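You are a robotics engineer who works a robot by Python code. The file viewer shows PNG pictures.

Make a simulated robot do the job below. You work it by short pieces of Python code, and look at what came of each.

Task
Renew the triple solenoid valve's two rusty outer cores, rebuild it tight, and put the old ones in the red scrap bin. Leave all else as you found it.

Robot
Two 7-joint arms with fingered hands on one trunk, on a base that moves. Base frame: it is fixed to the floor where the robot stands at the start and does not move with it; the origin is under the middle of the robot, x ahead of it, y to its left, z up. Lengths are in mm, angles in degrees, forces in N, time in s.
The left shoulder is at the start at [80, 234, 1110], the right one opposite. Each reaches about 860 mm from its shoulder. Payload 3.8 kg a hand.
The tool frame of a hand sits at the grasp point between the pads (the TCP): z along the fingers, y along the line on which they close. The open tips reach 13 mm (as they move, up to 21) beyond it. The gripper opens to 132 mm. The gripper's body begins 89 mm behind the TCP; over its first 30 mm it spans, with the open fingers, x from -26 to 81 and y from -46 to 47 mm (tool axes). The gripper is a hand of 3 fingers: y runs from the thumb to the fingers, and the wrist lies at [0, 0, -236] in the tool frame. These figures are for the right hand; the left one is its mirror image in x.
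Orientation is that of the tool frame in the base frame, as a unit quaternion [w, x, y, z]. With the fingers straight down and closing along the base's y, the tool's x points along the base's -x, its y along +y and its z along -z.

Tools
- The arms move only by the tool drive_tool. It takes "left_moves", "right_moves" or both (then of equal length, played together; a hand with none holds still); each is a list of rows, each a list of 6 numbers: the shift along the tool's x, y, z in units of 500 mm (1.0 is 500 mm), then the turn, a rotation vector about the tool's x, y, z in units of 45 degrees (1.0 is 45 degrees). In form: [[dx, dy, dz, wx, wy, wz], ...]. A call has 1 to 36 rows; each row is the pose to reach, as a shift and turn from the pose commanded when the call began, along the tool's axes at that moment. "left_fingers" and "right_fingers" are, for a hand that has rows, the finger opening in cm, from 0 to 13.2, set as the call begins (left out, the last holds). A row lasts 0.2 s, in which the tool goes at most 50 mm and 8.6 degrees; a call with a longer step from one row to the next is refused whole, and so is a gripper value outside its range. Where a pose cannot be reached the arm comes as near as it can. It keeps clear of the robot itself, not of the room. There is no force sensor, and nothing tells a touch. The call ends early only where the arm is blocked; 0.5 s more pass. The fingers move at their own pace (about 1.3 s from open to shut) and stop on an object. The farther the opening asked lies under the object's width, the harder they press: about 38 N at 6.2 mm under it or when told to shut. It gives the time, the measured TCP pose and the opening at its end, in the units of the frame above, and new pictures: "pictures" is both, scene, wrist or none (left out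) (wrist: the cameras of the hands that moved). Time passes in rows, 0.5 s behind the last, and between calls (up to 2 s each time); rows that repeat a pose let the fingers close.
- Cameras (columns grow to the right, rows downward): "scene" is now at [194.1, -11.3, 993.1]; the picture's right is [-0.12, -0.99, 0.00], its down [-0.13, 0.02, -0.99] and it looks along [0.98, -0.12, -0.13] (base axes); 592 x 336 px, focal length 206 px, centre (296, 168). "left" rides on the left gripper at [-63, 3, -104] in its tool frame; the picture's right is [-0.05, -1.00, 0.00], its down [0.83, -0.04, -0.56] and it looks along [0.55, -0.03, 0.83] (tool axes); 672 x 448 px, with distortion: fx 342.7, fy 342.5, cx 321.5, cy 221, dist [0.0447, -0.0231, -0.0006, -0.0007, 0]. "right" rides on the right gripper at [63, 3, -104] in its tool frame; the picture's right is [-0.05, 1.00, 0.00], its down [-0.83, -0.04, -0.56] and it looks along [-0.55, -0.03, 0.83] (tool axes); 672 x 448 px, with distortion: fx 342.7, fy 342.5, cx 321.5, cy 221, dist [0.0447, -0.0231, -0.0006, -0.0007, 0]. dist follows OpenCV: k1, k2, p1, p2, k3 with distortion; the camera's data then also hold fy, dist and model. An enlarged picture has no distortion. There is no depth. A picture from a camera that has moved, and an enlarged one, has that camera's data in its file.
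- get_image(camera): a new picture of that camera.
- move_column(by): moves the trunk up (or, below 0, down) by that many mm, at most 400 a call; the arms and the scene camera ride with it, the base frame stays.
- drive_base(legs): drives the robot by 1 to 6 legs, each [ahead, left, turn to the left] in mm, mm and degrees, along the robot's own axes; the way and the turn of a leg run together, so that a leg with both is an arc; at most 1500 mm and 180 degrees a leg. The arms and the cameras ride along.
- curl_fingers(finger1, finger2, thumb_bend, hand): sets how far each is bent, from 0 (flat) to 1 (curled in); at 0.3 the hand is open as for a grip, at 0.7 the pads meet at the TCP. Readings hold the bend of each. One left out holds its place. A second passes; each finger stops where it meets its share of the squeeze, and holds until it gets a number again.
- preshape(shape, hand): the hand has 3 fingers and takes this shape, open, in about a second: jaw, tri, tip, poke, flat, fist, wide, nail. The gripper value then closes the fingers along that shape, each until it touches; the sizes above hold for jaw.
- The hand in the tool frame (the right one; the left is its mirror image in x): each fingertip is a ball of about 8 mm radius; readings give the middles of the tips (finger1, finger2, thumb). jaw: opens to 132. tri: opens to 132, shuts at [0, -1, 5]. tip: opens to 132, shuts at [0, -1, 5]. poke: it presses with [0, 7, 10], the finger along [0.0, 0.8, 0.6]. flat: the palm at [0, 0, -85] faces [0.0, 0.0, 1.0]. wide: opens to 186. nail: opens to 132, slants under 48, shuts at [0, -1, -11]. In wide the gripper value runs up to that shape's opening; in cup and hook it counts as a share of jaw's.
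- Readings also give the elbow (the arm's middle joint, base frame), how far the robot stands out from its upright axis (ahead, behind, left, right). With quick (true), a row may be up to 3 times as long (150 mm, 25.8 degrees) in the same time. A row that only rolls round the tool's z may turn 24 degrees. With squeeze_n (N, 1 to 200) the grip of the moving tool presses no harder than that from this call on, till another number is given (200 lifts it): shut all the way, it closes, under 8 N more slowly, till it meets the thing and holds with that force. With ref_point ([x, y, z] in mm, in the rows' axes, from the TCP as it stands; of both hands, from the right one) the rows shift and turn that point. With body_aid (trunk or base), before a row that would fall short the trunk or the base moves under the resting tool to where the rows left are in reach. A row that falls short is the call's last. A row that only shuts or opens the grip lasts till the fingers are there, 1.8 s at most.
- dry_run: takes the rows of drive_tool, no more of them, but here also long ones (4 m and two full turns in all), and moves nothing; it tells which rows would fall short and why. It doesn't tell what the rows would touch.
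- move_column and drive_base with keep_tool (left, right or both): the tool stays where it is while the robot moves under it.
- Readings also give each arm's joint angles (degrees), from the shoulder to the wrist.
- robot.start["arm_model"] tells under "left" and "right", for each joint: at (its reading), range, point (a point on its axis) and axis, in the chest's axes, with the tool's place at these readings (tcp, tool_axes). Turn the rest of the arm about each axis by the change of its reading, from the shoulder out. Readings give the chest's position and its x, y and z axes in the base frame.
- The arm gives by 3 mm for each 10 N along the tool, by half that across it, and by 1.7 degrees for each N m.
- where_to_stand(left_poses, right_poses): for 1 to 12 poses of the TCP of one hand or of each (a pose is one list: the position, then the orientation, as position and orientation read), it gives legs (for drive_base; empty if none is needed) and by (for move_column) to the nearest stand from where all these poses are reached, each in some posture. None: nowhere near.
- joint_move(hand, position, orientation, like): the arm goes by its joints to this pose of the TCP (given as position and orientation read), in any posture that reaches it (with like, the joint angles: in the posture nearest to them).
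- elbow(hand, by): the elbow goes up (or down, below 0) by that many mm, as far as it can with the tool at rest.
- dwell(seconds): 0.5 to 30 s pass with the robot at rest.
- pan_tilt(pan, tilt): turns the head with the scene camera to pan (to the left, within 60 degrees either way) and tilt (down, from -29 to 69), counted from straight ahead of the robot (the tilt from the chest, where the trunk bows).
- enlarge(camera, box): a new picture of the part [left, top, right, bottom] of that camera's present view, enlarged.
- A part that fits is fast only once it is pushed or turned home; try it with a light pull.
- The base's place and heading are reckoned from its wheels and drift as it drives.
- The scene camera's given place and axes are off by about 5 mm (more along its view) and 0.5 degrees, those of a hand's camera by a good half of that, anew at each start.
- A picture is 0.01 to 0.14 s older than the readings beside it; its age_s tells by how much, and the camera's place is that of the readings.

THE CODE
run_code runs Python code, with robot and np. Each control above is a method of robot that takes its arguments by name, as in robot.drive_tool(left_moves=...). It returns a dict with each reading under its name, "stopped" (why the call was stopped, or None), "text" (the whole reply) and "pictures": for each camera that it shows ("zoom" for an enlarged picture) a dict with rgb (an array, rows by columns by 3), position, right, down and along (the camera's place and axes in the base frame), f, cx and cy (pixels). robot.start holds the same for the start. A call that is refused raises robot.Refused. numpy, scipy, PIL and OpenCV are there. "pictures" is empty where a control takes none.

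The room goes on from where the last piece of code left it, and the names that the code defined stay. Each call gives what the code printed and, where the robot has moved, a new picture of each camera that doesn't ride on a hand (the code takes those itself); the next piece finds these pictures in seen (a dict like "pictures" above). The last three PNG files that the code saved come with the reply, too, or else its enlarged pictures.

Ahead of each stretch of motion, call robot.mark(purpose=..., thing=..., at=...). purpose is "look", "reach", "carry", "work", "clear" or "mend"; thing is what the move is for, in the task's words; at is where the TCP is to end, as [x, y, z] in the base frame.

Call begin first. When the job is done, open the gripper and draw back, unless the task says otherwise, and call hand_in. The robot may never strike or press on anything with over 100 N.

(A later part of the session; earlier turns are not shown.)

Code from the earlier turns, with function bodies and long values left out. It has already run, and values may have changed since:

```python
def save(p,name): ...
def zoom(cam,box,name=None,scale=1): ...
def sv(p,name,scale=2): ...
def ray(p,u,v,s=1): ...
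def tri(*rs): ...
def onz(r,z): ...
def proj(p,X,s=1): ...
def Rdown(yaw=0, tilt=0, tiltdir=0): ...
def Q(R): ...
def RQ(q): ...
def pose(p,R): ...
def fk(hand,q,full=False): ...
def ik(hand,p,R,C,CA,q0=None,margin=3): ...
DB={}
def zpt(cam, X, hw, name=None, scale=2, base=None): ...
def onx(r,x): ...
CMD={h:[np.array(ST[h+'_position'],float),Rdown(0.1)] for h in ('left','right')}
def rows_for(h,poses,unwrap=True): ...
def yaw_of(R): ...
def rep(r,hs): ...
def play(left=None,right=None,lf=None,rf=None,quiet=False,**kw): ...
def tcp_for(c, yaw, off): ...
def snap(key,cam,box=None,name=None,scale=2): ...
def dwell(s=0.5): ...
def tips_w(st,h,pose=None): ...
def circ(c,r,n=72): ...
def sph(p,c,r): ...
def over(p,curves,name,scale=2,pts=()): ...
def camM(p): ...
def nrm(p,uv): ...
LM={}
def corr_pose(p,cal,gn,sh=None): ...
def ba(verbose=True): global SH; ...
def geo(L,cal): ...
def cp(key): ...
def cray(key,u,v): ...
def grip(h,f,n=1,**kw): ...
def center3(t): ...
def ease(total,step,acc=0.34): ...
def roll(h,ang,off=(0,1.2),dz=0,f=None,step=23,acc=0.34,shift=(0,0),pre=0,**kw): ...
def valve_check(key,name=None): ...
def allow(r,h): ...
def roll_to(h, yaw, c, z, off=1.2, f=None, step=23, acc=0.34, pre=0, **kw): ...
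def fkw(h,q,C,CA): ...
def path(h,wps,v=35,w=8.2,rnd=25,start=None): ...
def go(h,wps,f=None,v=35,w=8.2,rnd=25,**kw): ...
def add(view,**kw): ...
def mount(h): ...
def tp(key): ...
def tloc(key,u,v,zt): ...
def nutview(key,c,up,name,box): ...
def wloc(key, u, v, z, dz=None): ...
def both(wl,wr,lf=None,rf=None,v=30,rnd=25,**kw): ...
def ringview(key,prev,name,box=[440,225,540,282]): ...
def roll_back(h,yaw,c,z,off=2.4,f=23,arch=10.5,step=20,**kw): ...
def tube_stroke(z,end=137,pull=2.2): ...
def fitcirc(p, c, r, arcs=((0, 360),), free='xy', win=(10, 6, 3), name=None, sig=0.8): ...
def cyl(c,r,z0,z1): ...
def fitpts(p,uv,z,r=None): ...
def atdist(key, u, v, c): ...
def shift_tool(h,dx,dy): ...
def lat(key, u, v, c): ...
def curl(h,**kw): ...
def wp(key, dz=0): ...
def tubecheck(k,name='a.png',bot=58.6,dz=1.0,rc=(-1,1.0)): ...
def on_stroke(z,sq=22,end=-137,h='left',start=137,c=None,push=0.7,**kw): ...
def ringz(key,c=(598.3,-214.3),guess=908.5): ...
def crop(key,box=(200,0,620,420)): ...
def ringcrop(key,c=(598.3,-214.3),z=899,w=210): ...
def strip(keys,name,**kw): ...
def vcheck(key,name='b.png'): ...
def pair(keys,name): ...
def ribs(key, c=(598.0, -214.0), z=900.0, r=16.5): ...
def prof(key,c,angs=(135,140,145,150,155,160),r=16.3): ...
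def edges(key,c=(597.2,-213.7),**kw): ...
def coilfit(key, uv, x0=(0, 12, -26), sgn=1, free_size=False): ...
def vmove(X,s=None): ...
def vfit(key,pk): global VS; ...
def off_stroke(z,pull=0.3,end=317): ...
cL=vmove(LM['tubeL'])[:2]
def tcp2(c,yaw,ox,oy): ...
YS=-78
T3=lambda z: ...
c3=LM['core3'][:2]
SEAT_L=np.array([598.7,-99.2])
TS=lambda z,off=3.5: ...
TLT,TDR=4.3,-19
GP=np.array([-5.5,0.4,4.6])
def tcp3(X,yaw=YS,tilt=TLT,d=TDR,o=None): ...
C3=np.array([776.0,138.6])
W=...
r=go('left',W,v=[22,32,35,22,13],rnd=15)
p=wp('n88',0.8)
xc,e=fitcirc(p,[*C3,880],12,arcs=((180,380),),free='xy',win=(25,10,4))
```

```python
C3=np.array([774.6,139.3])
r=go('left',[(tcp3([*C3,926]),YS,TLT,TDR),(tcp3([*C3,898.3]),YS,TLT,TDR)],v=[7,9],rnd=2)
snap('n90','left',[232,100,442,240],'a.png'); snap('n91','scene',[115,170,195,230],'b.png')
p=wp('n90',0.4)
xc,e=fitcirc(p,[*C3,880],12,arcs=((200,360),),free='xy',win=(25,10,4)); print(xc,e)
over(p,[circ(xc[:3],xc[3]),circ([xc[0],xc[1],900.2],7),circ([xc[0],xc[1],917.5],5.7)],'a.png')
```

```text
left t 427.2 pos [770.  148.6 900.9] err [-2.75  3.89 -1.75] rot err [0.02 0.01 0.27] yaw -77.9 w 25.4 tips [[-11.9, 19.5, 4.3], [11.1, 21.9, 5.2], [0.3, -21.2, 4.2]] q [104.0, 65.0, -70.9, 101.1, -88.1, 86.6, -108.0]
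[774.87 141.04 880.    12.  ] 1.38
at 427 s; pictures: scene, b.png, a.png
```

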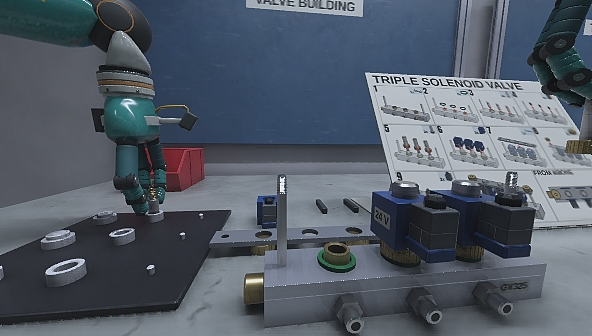

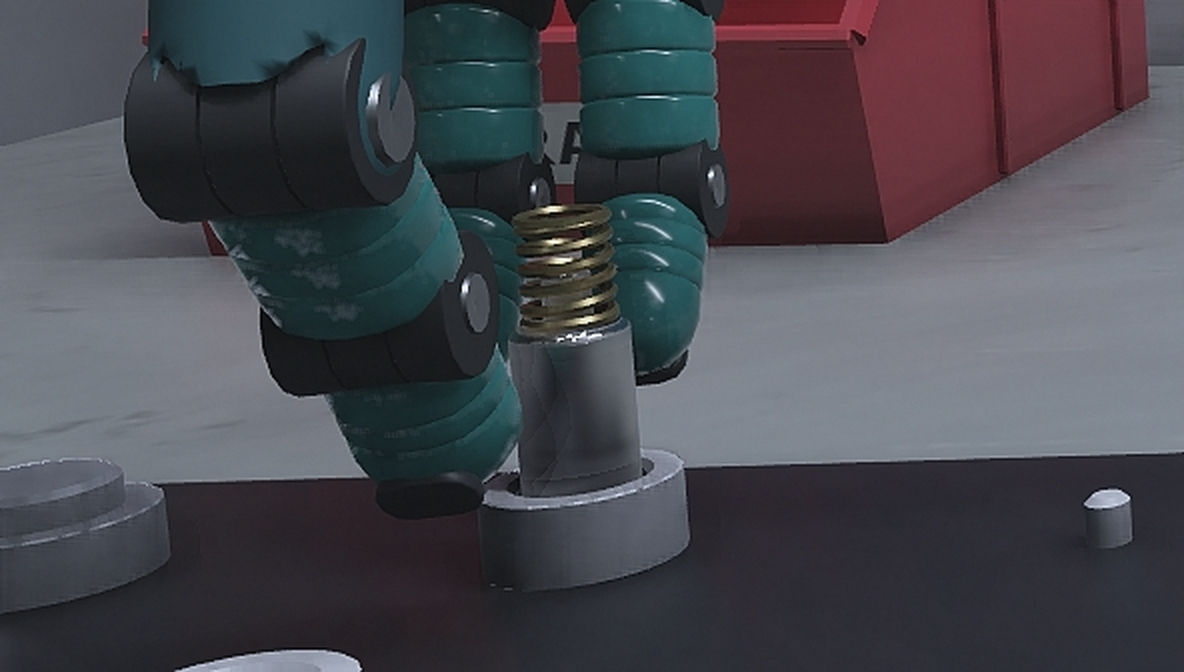

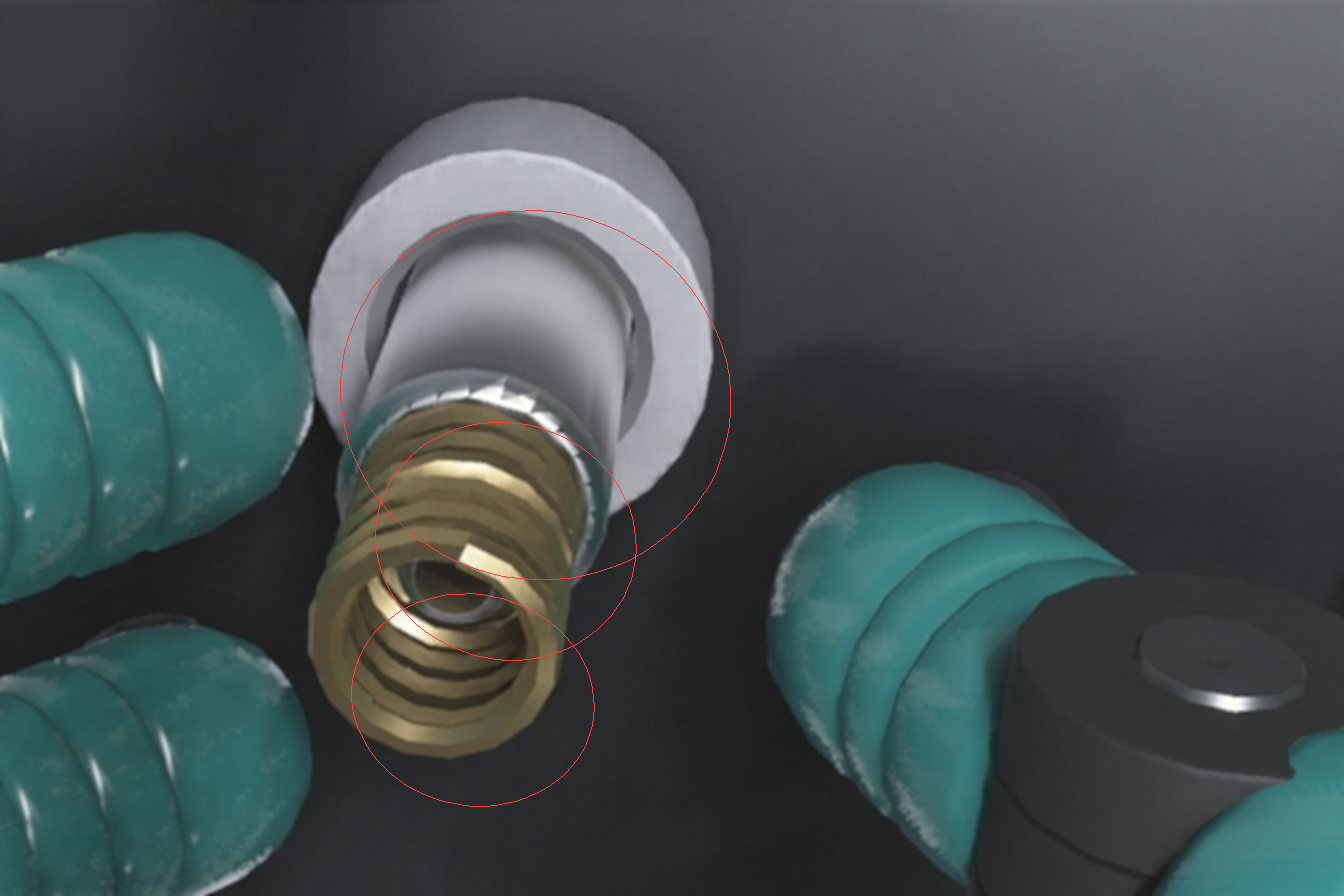

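```python
a=lat('n91',430,519,np.array([750,143])); b=lat('n91',655,385,np.array([793,140])); print(a,b)
zreal=(a[1]+b[1])/2+14.3; dz=CMD['left'][0][2]-zreal; print(zreal,dz)
p=wp('n90',dz)
g=onz(ray(p,511,335,2),880); print(g)
xc,e=fitcirc(p,[g[0],g[1],880],12,arcs=((180,380),),free='xy',win=(10,4)); print(xc,e)
print(fitcirc(p,[g[0],g[1],880],12,arcs=((180,380),),free='xyz',win=(10,4)))
print('pin',onz(ray(p,457,582,2),910))
over(p,[circ(xc[:3],xc[3]),circ([xc[0],xc[1],900.2],7),circ([xc[0],xc[1],917.5],5.7)],'a.png')
```

```text
(0.99, 883.9, array([-0.52,  0.86])) (-1.71, 887.6, array([-0.46,  0.89]))
900.05 2.5989509438809364
[777.39 136.37 880.  ]
[777.23 137.42 880.    12.  ] 0.24
(array([777.22, 137.29, 880.48,  12.  ]), 0.19)
pin [777.   137.83 910.  ]
at 427 s; pictures: a.png
```

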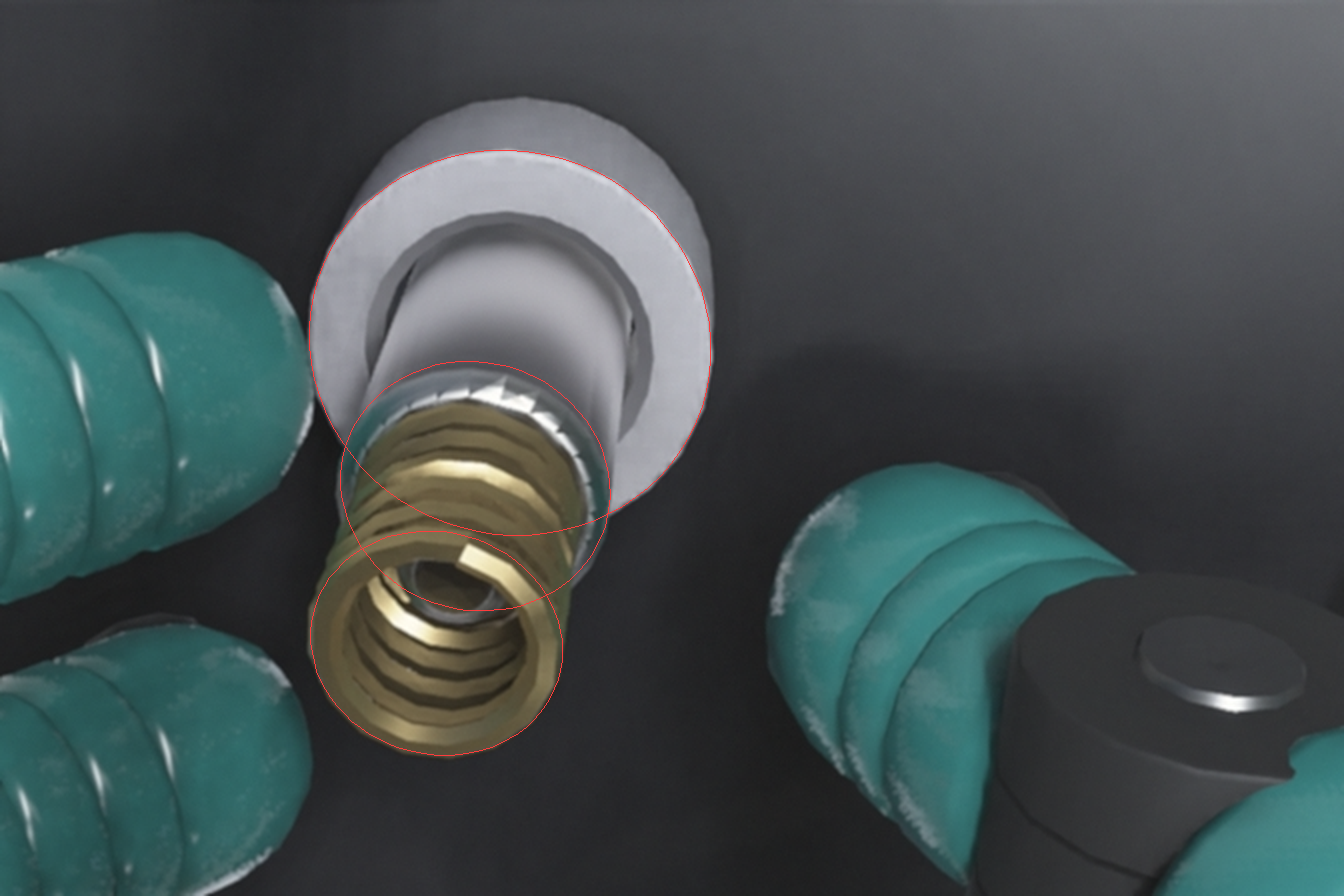

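```python
C3=np.array([777.1,137.7])
R=CMD['left'][1]; p1=tcp3([*C3,900.2])
r=play(left=[(p1,R)],lf=20)
snap('n92','left',[232,100,442,240],'a.png'); snap('n93','scene',[115,170,195,230],'b.png')
p=wp('n92',2.3)
xc,e=fitcirc(p,[*C3,880],12,arcs=((180,380),),free='xy',win=(25,10,4)); print(xc,e)
x3,e=fitcirc(p,xc[:3],12,arcs=((180,380),),free='xyz',win=(10,4)); print(x3,e)
over(p,[circ(xc[:3],xc[3]),circ([xc[0],xc[1],900.2],7),circ([xc[0],xc[1],917.5],5.7)],'a.png')
```

```text
left t 427.9 pos [773.6 146.1 904.6] err [-1.65  2.99  0.05] rot err [0.1  0.1  0.11] yaw -77.9 w 21.5 tips [[-12.0, 17.0, 5.5], [12.0, 18.4, 4.8], [0.7, -17.9, 2.9]] q [104.4, 64.5, -70.8, 100.2, -87.9, 87.1, -108.3]
[777.11 137.02 880.    12.  ] 0.24
[777.11 137.11 879.67  12.  ] 0.24
at 428 s; pictures: scene, b.png, a.png
```

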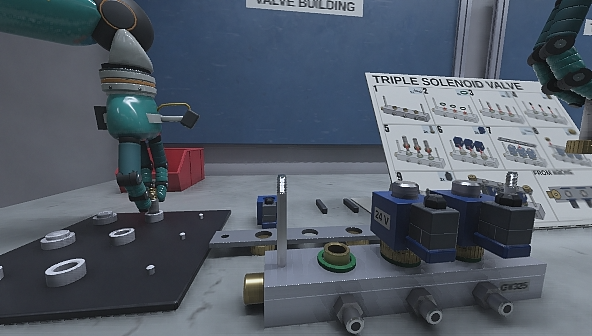

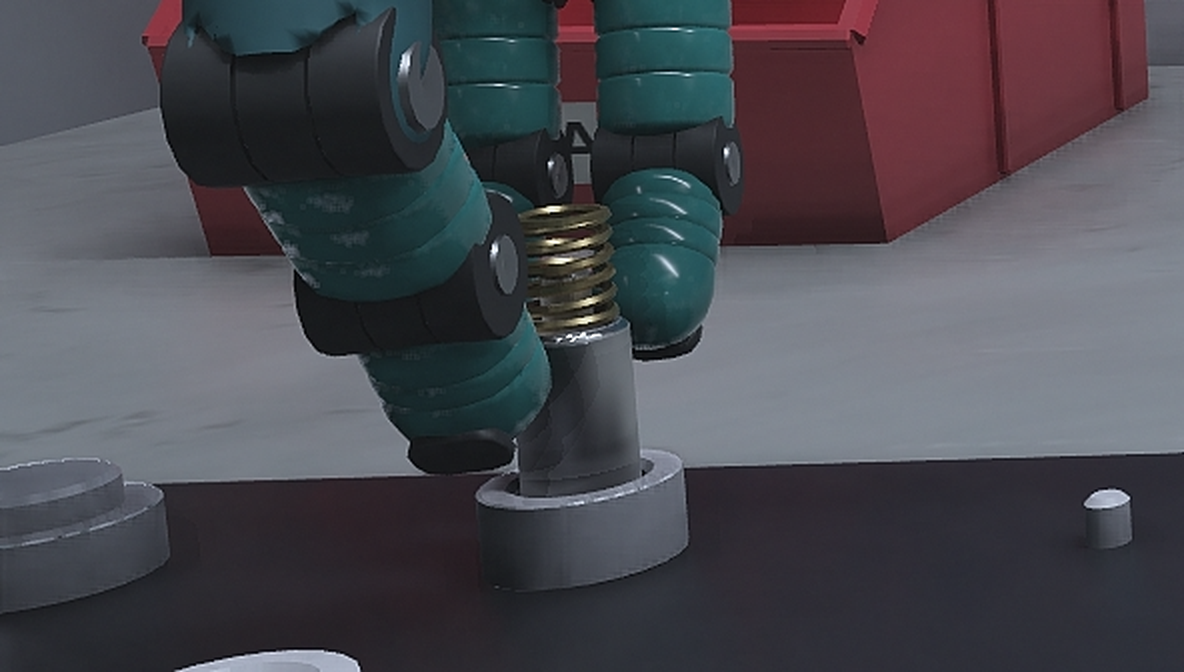

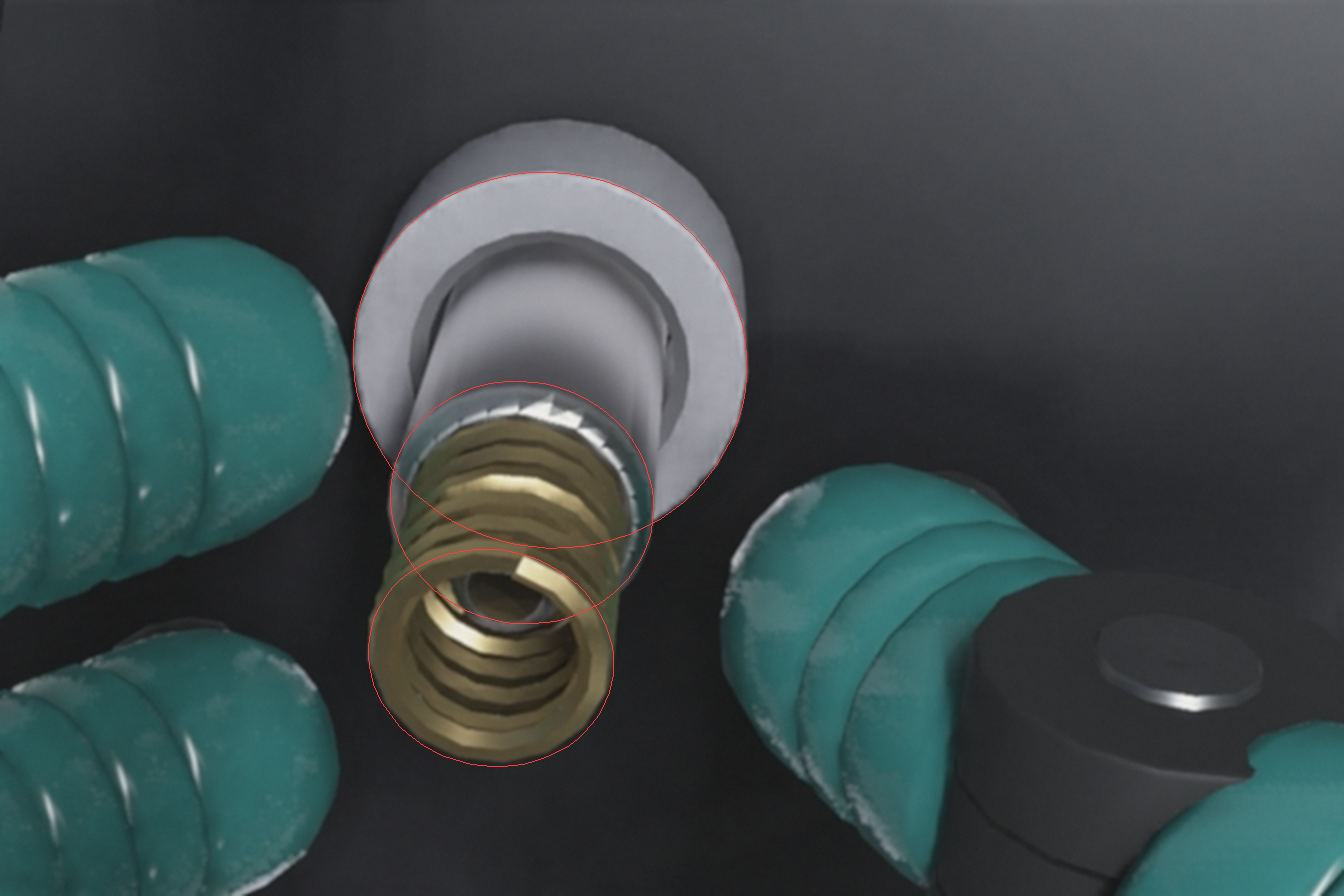

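```python
a=lat('n93',460,474,np.array([756,141])); b=lat('n93',665,360,np.array([793,138])); print(a,b,(a[1]+b[1])/2+14.3, CMD['left'][0])
print('shoulder',lat('n93',570,334,LM['core3'][:2]))
```

```text
(2.37, 887.98, array([-0.5 ,  0.86])) (-1.32, 891.41, array([-0.46,  0.89])) 903.9949999999999 [775.25 143.11 904.55]
shoulder (-0.16, 900.71, array([-0.48,  0.88]))
at 428 s; pictures: none, as the robot has not moved
```

```python
p1=CMD['left'][0]+[0,-0.2,-1.1]
r=play(left=[(p1,R),(p1,R)],lf=0,squeeze_n=8)
snap('n94','left',[232,100,442,240],'a.png'); snap('n95','scene',[115,170,195,230],'b.png')
```

```text
left t 428.8 pos [773.8 146.1 903.3] err [-1.45  3.19 -0.15] rot err [0.1  0.1  0.11] yaw -77.9 w 4.4 tips [[-11.8, 12.4, 6.5], [11.8, 7.3, 6.4], [-0.1, -12.8, 4.8]] q [104.3, 64.4, -70.8, 100.2, -88.0, 87.0, -108.3]
at 429 s; pictures: scene, a.png, b.png
```

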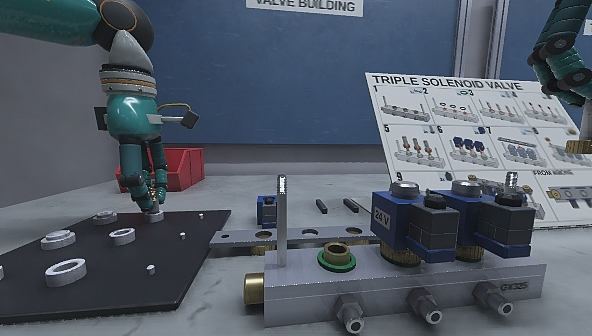

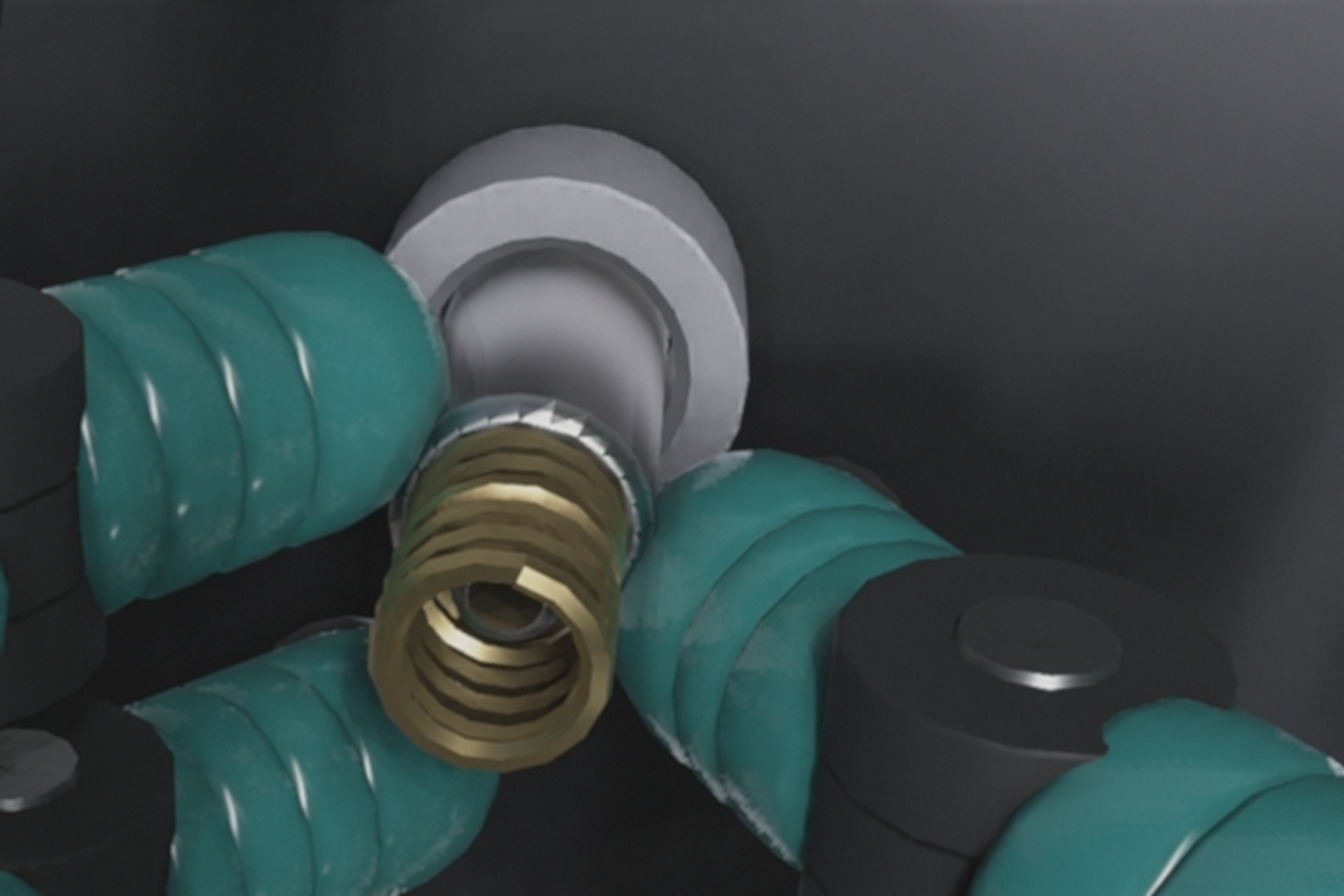

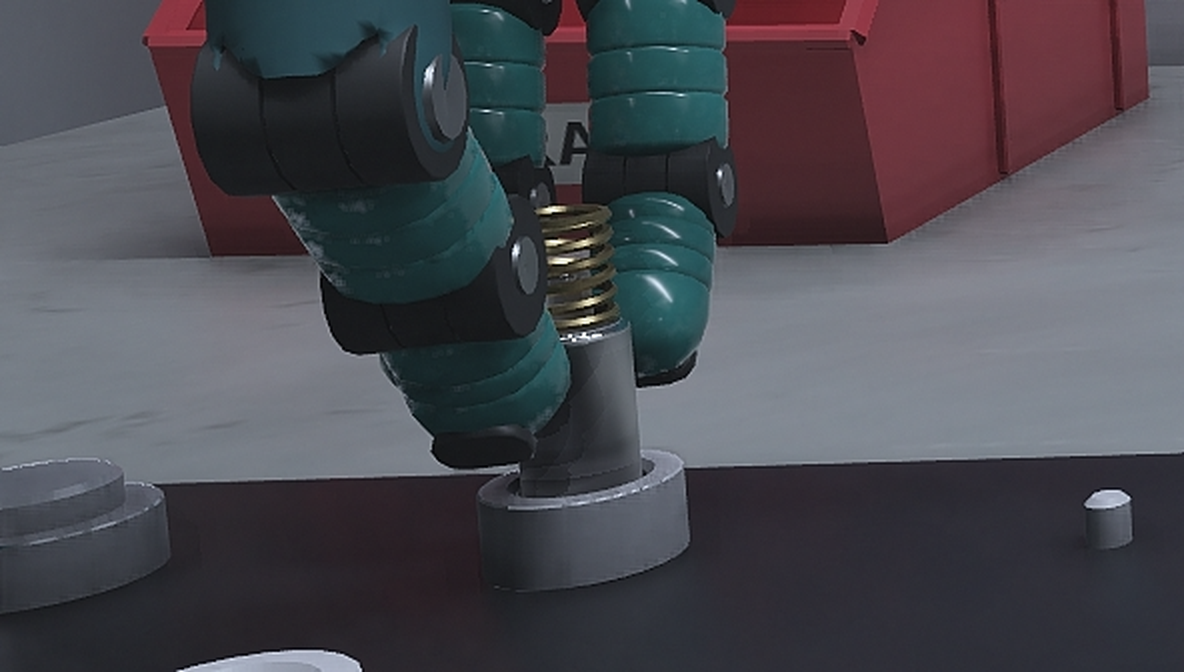

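```python
robot.mark(purpose='carry',thing='new core with spring: into the left seat',at=list(tcp3([*SEAT_L,913])))
p0=CMD['left'][0]
r=go('left',[(p0+[0,0,26],YS,TLT,TDR)],v=7)
snap('n96','left',[232,100,442,240],'a.png'); snap('n97','scene',[115,160,195,225],'b.png')
```

```text
left t 430.1 pos [775.5 144.4 929.4] err [ 0.25  1.49 -0.05] rot err [-0.04 -0.08  0.02] yaw -77.9 w 2.9 tips [[-11.8, 12.4, 6.5], [11.5, 2.6, 2.5], [0.1, -9.6, 4.2]] q [106.6, 64.4, -69.6, 99.2, -86.0, 89.6, -108.7]
at 430 s; pictures: scene, a.png, b.png
```

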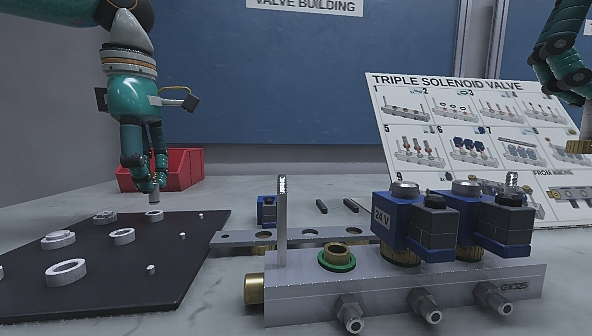

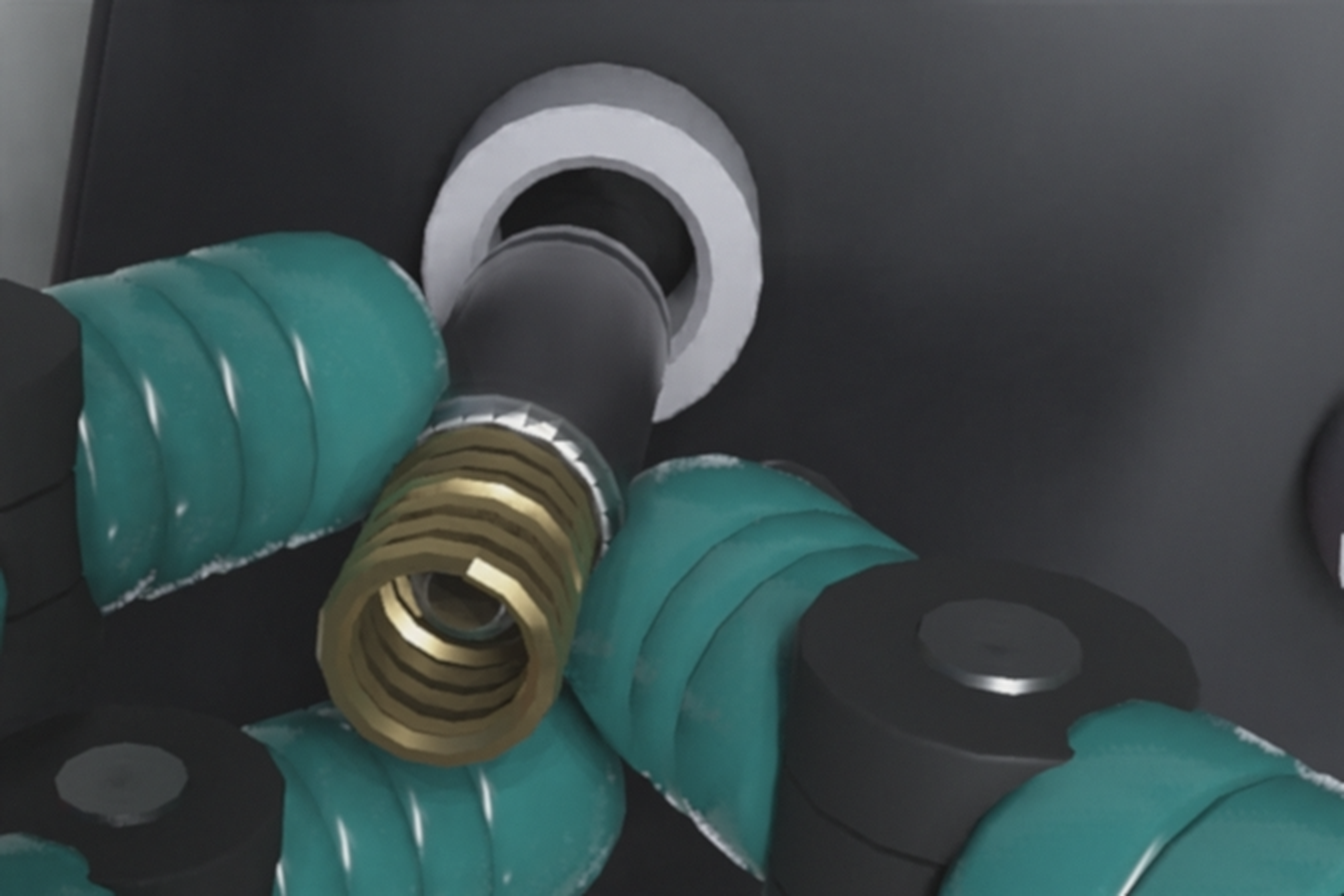

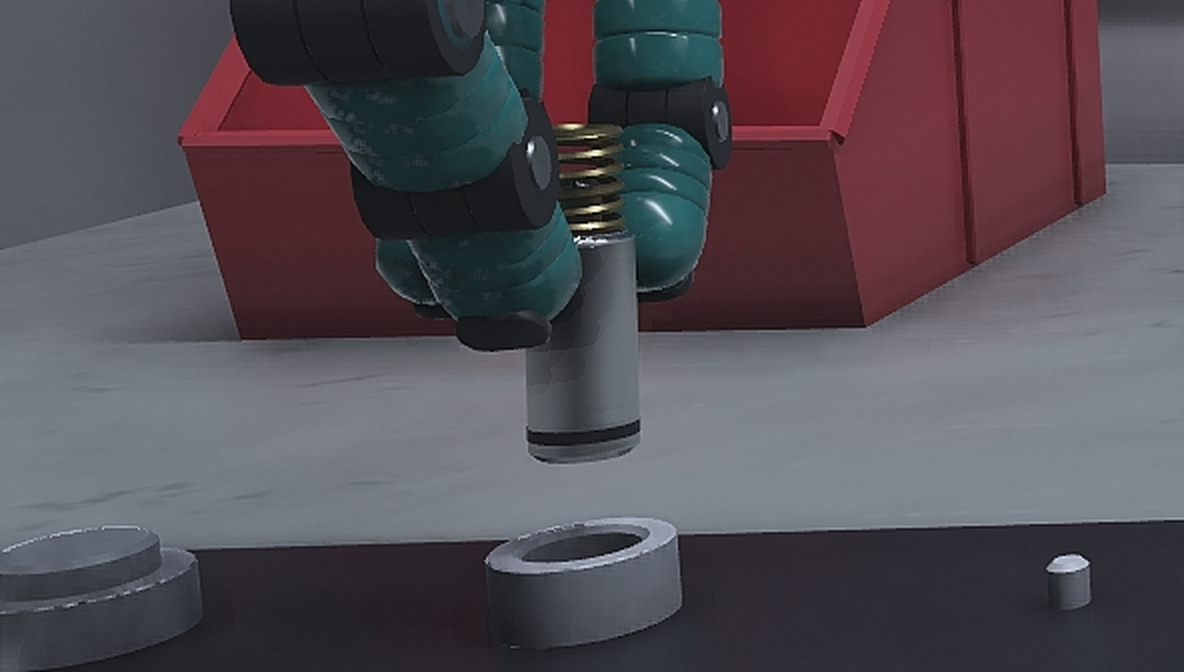

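```python
def corefit(key,skey,cxy,bot_uv,top_uv,sl,zs=1.3,name='a.png'):
    p=tp(key)
    t=tloc(key,*top_uv,zs-16.3)
    g=tloc(key,*bot_uv,zs+33)
    b,e=fitcirc(p,g,7,arcs=((130,290),),free='xy',win=(14,6,3))
    over(p,[circ(b[:3],7),circ(t,5.7),circ(t+(b[:3]-t)*17.3/49.3,7)],name)
    a=(b[:3]-t); a/=np.linalg.norm(a); w=CMD['left'][1].apply(a)
    print('top',t,'bottom',b,e,'axis tool',a,'world lean deg',np.degrees(w[:2]))
    if sl:
        L=[lat(skey,*q,cxy) for q in sl]; n=L[0][2]
        m1=(L[0][0]+L[1][0])/2; z1=(L[0][1]+L[1][1])/2; m2=(L[2][0]+L[3][0])/2; z2=(L[2][1]+L[3][1])/2
        print('scene',[l[:2] for l in L],'lean along n',np.degrees((m2-m1)/(z1-z2)),'hand cam says',np.degrees(w[:2]@n))
    return t,b[:3],a
ct,cb,ca=corefit('n96','n97',c3,(566,325),(441,652),None)
for q in [(636,245),(640,430),(527,360),(527,440),(622,130)]: print(lat('n97',*q,c3))
```

```text
top [ -7.32   3.83 -15.  ] bottom [-3.27 -1.65 34.3   7.  ] 0.22 axis tool [ 0.08 -0.11  0.99] world lean deg [-3.1   1.86]
(-9.82, 925.13, array([-0.48,  0.88]))
(-8.45, 896.49, array([-0.48,  0.88]))
(4.72, 909.4, array([-0.48,  0.88]))
(5.56, 897.31, array([-0.48,  0.88]))
(-9.22, 942.79, array([-0.48,  0.88]))
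at 430 s; pictures: a.png
```

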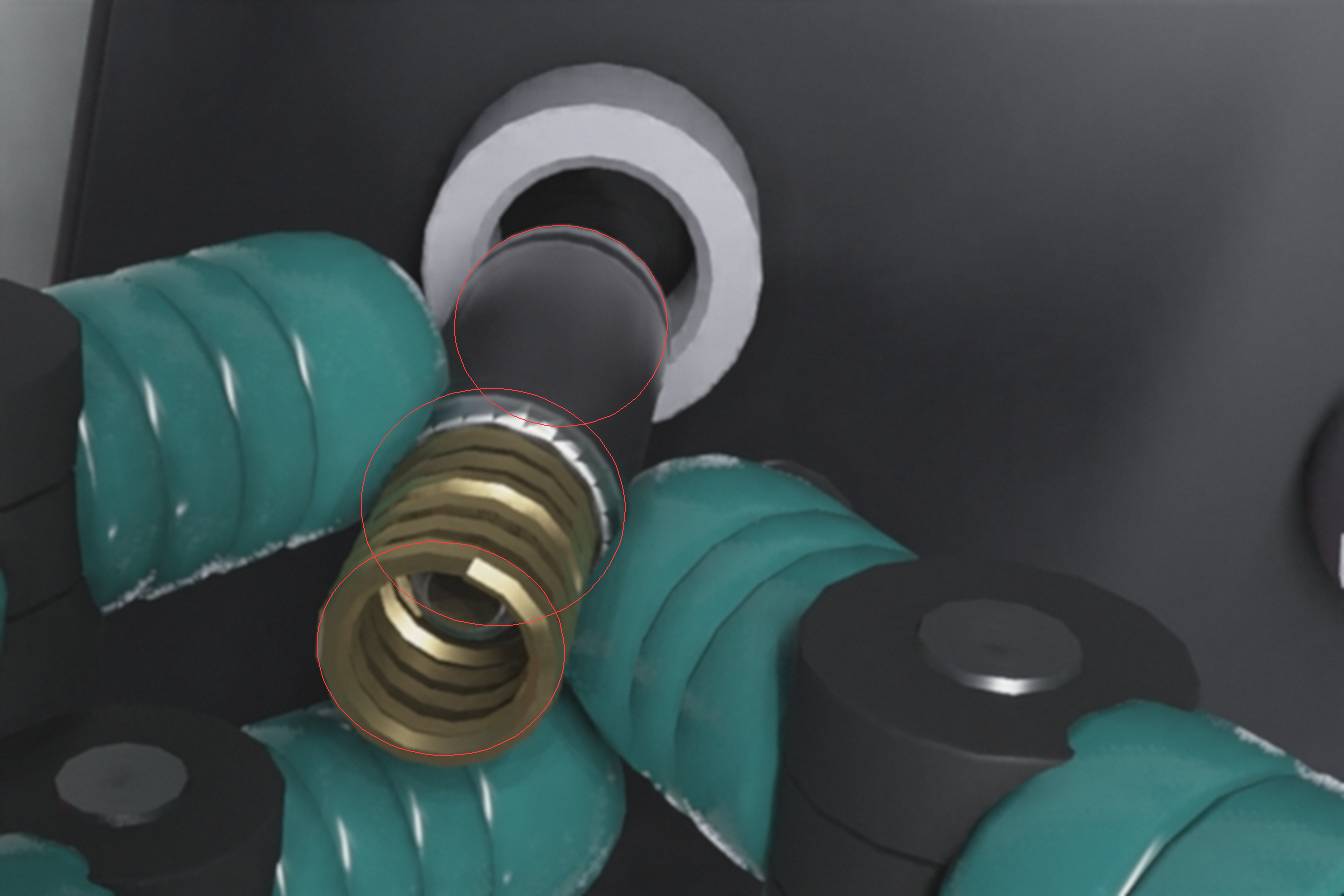

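```python
TLT2,TDR2=7.7,-23
CB=cb+ca*1.0
print(np.degrees(Rdown(YS,TLT2,TDR2).apply(ca)[:2]))
TB_=lambda X: tcp3(X,YS,TLT2,TDR2,CB)
SL=np.array([598.2,-98.6])
p0=CMD['left'][0]
W=[(p0+[-10,-14,45],YS,5,-20),(TB_([*SL,975])+[25,25,0],YS,TLT2,TDR2),(TB_([*SL,962]),YS,TLT2,TDR2),(TB_([*SL,912]),YS,TLT2,TDR2)]
r=go('left',W,v=[16,28,18,13],rnd=14)
snap('n98','left',[232,100,442,240],'a.png'); snap('n99','scene',[290,170,390,275],'b.png')
```

```text
[-0.08  0.25]
left t 434.4 pos [595.7 -91.  946.9] err [ 0.79  2.27 -0.02] rot err [-0.22 -0.03 -0.3 ] yaw -77.8 w 2.5 tips [[-11.8, 12.4, 6.5], [12.1, 1.9, 2.7], [0.1, -9.6, 4.2]] q [121.3, 33.4, -71.9, 115.4, -86.1, 88.8, -59.2]
at 434 s; pictures: scene, a.png, b.png
```

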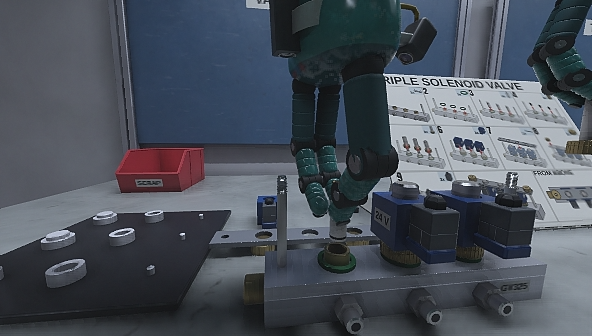

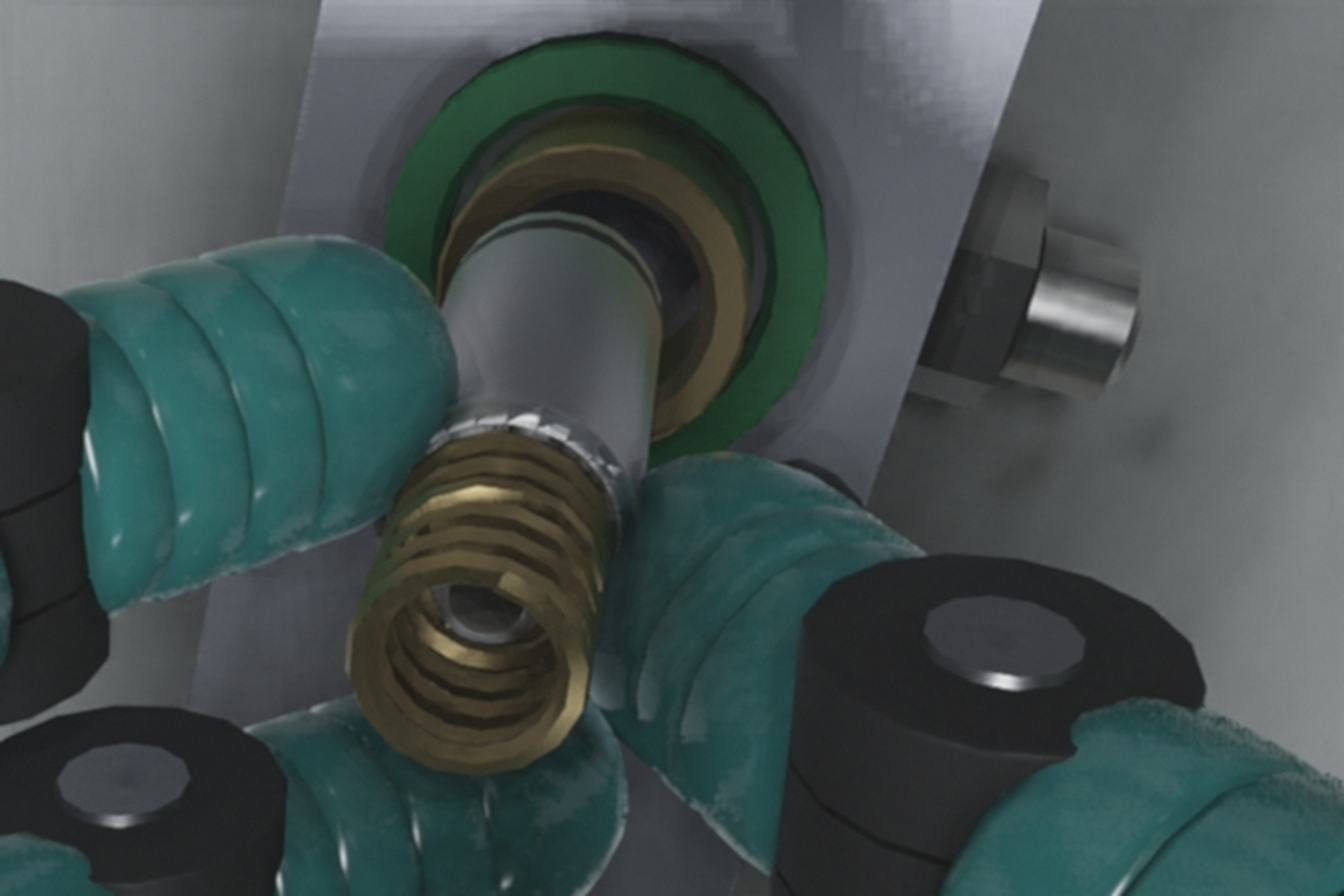

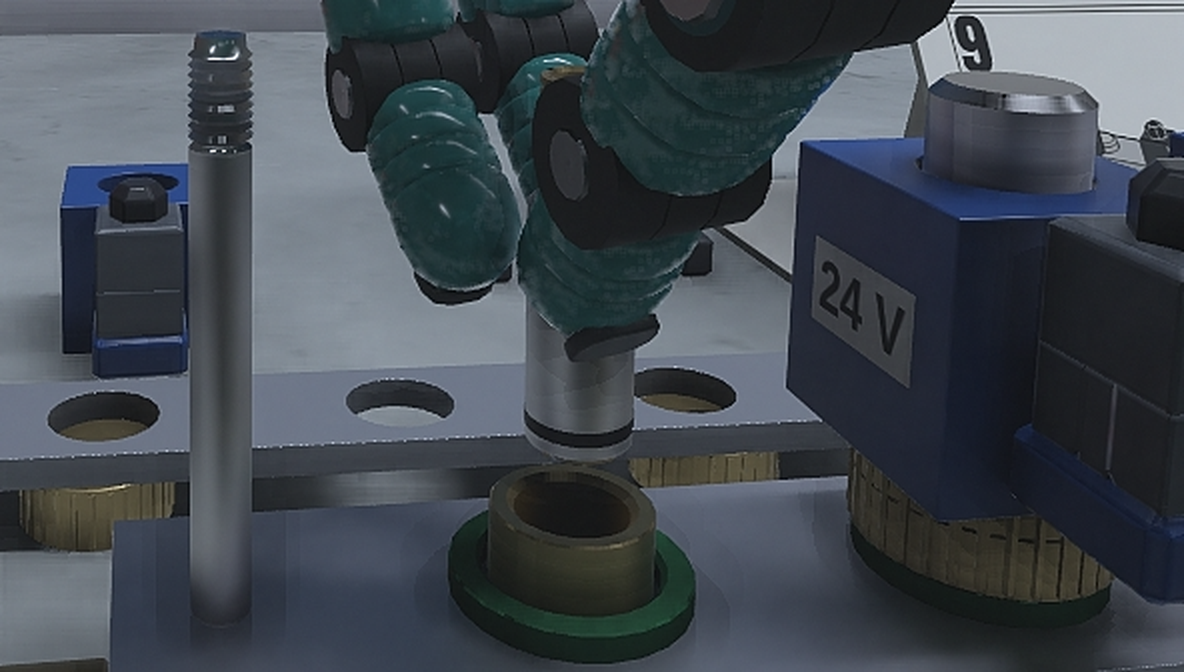

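```python
ct,cb,ca=corefit('n98','n99',cL,(555,315),(470,661),[(526,320),(635,362),(524,415),(633,420)],name='b.png')
print('boss',lat('n99',489,500,cL),lat('n99',656,510,cL),'bottom',lat('n99',580,464,cL-[5.7,-1.9]))
dz=1.0; p=wp('n98',dz); pc,Rc=DB['n98']['cmd']['left']
g=onz(ray(p,594,295,2),902.5)
xb,e=fitcirc(p,g,10.75,arcs=((150,330),),free='xy',win=(14,6,3)); print('boss',xb,e)
print(fitcirc(p,g,10.75,arcs=((150,330),),free='xyz',win=(14,6,3)))
W_=lambda t: pc+Rc.apply(t)-[0,0,dz]
print('core bottom',W_(cb+ca),'top',W_(ct))
over(p,[circ(xb[:3],10.75),circ(xb[:3],7.9),circ(W_(cb),7)],'a.png')
```

```text
top [ -6.92   2.48 -15.  ] bottom [-4.17 -1.11 34.3   7.  ] 0.24 axis tool [ 0.06 -0.07  1.  ] world lean deg [ 2.35 -0.76]
scene [(6.19, 928.49), (-7.74, 924.16), (6.08, 915.5), (-7.79, 916.34)] lean along n -0.4405249746320617 hand cam says 0.04238704338033502
boss (10.32, 903.26, array([0.32, 0.95])) (-11.13, 904.52, array([0.32, 0.95])) bottom (-1.23, 912.53, array([0.32, 0.95]))
boss [596.82 -98.07 902.5   10.75] 0.33
(array([596.85, -98.54, 904.47,  10.75]), 0.27)
core bottom [598.95 -99.38 911.13] top [596.88 -98.71 961.59]
at 434 s; pictures: b.png, a.png
```

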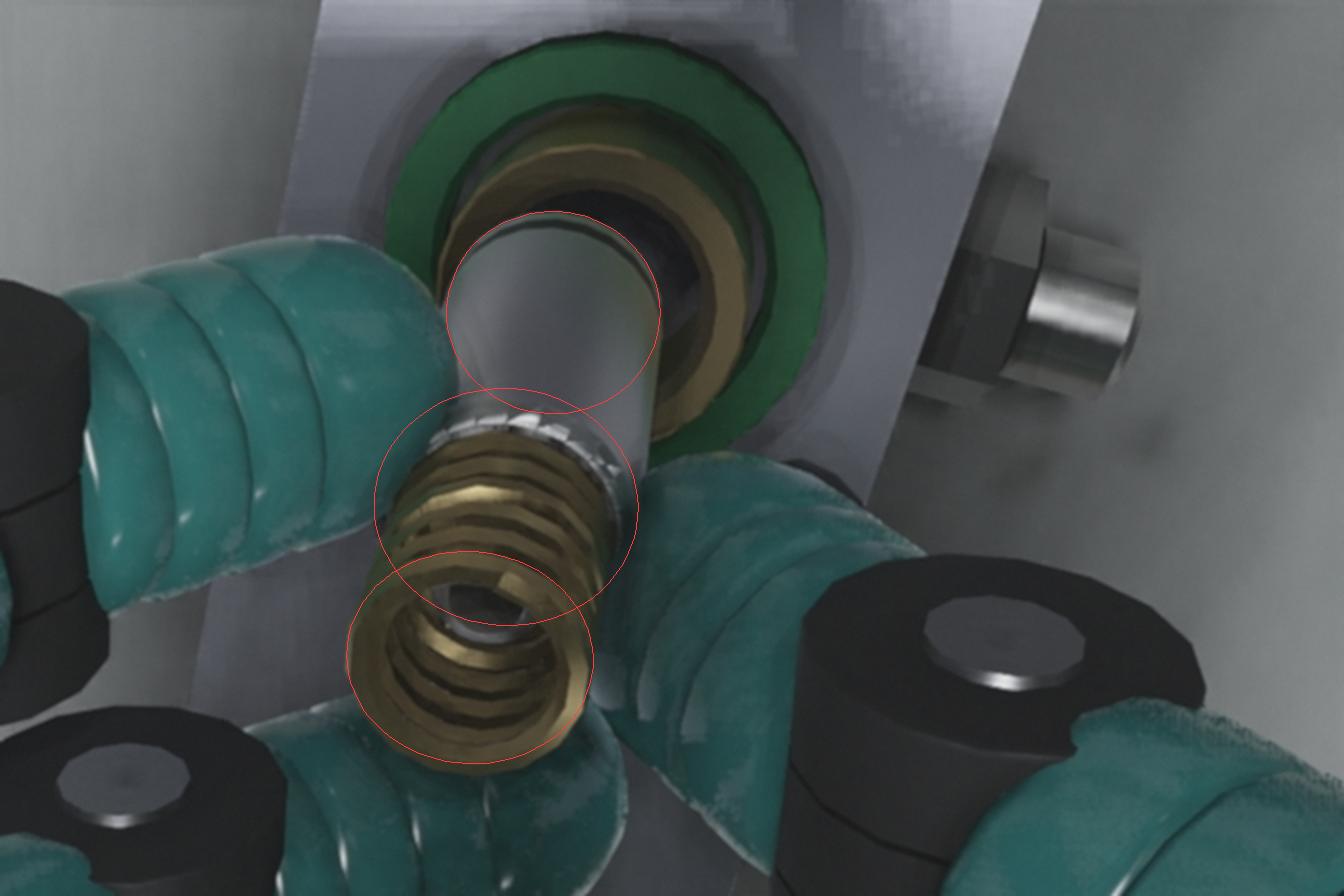

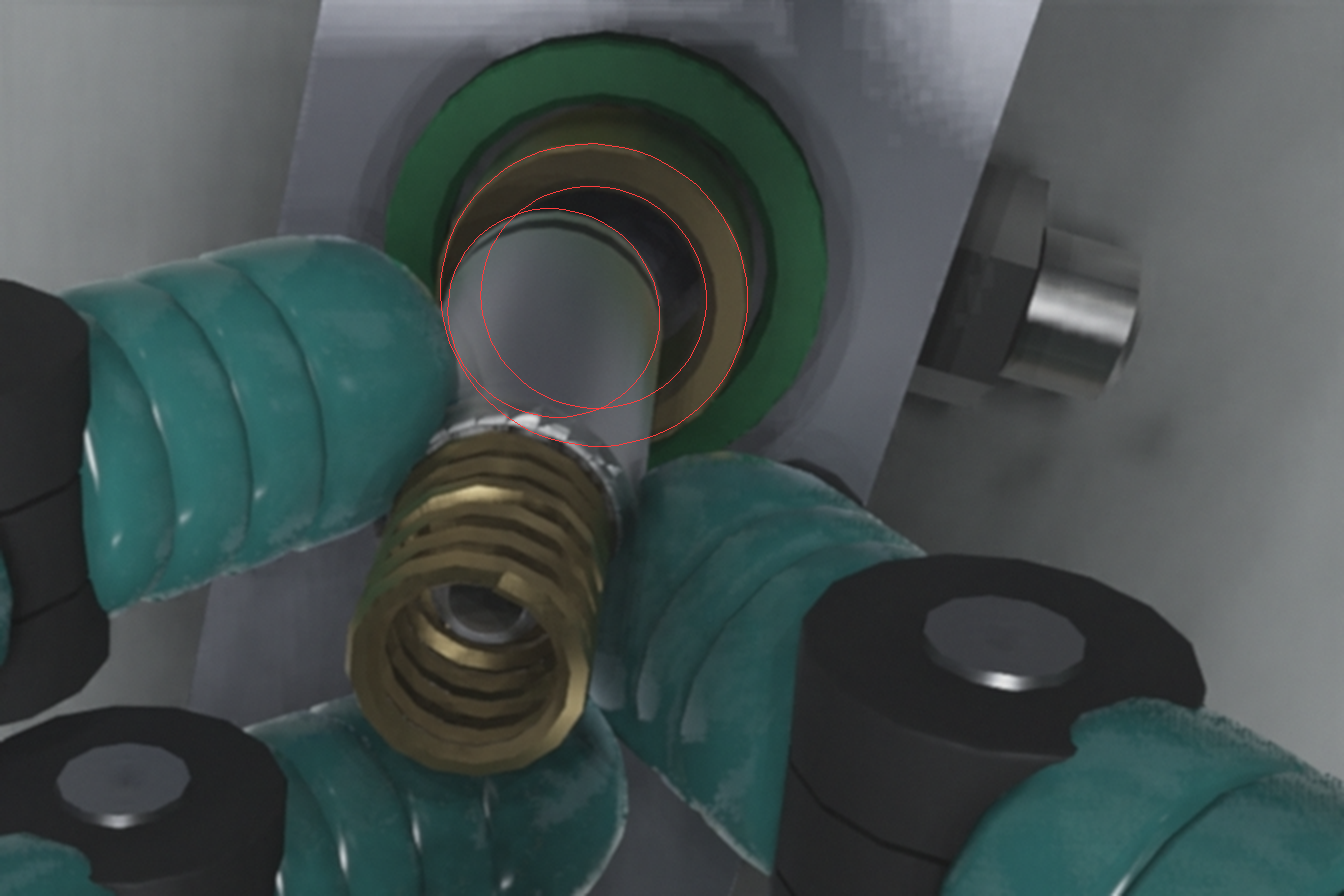

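```python
TLT2,TDR2=5.3,-25; CB=cb+ca*1.0
SL=np.array([596.9,-98.3])
r=go('left',[(TB_([*SL,904.8]),YS,TLT2,TDR2)],v=4)
snap('n100','left',[232,100,442,240],'a.png'); snap('n101','scene',[300,200,380,275],'b.png')
ct,cb,ca=corefit('n100','n101',cL,(555,315),(470,661),None,name='c.png')
dz=0; p=wp('n100',dz); pc,Rc=DB['n100']['cmd']['left']
xb,e=fitcirc(p,[*SL,902.5],10.75,arcs=((170,320),),free='xy',win=(16,6,3)); print('boss',xb,e)
print('core bottom',W_(cb+ca),'top',W_(ct))
over(p,[circ(xb[:3],10.75),circ(xb[:3],7.9),circ(W_(cb),7)],'a.png')
```

```text
left t 435.4 pos [594.1 -91.7 939.3] err [-0.15  0.96 -0.5 ] rot err [-0.29  0.22 -0.07] yaw -77.9 w 2.5 tips [[-11.8, 12.4, 6.5], [12.1, 1.9, 2.7], [0.1, -9.6, 4.2]] q [120.2, 32.9, -72.2, 113.8, -84.8, 88.8, -60.7]
top [ -6.92   2.48 -15.  ] bottom [-4.16 -1.1  34.3   7.  ] 0.27 axis tool [ 0.06 -0.07  1.  ] world lean deg [0.08 0.02]
boss [597.16 -97.43 902.5   10.75] 0.4
core bottom [596.91 -98.29 904.8 ] top [596.84 -98.31 955.31]
at 435 s; pictures: scene, b.png, c.png, a.png
```

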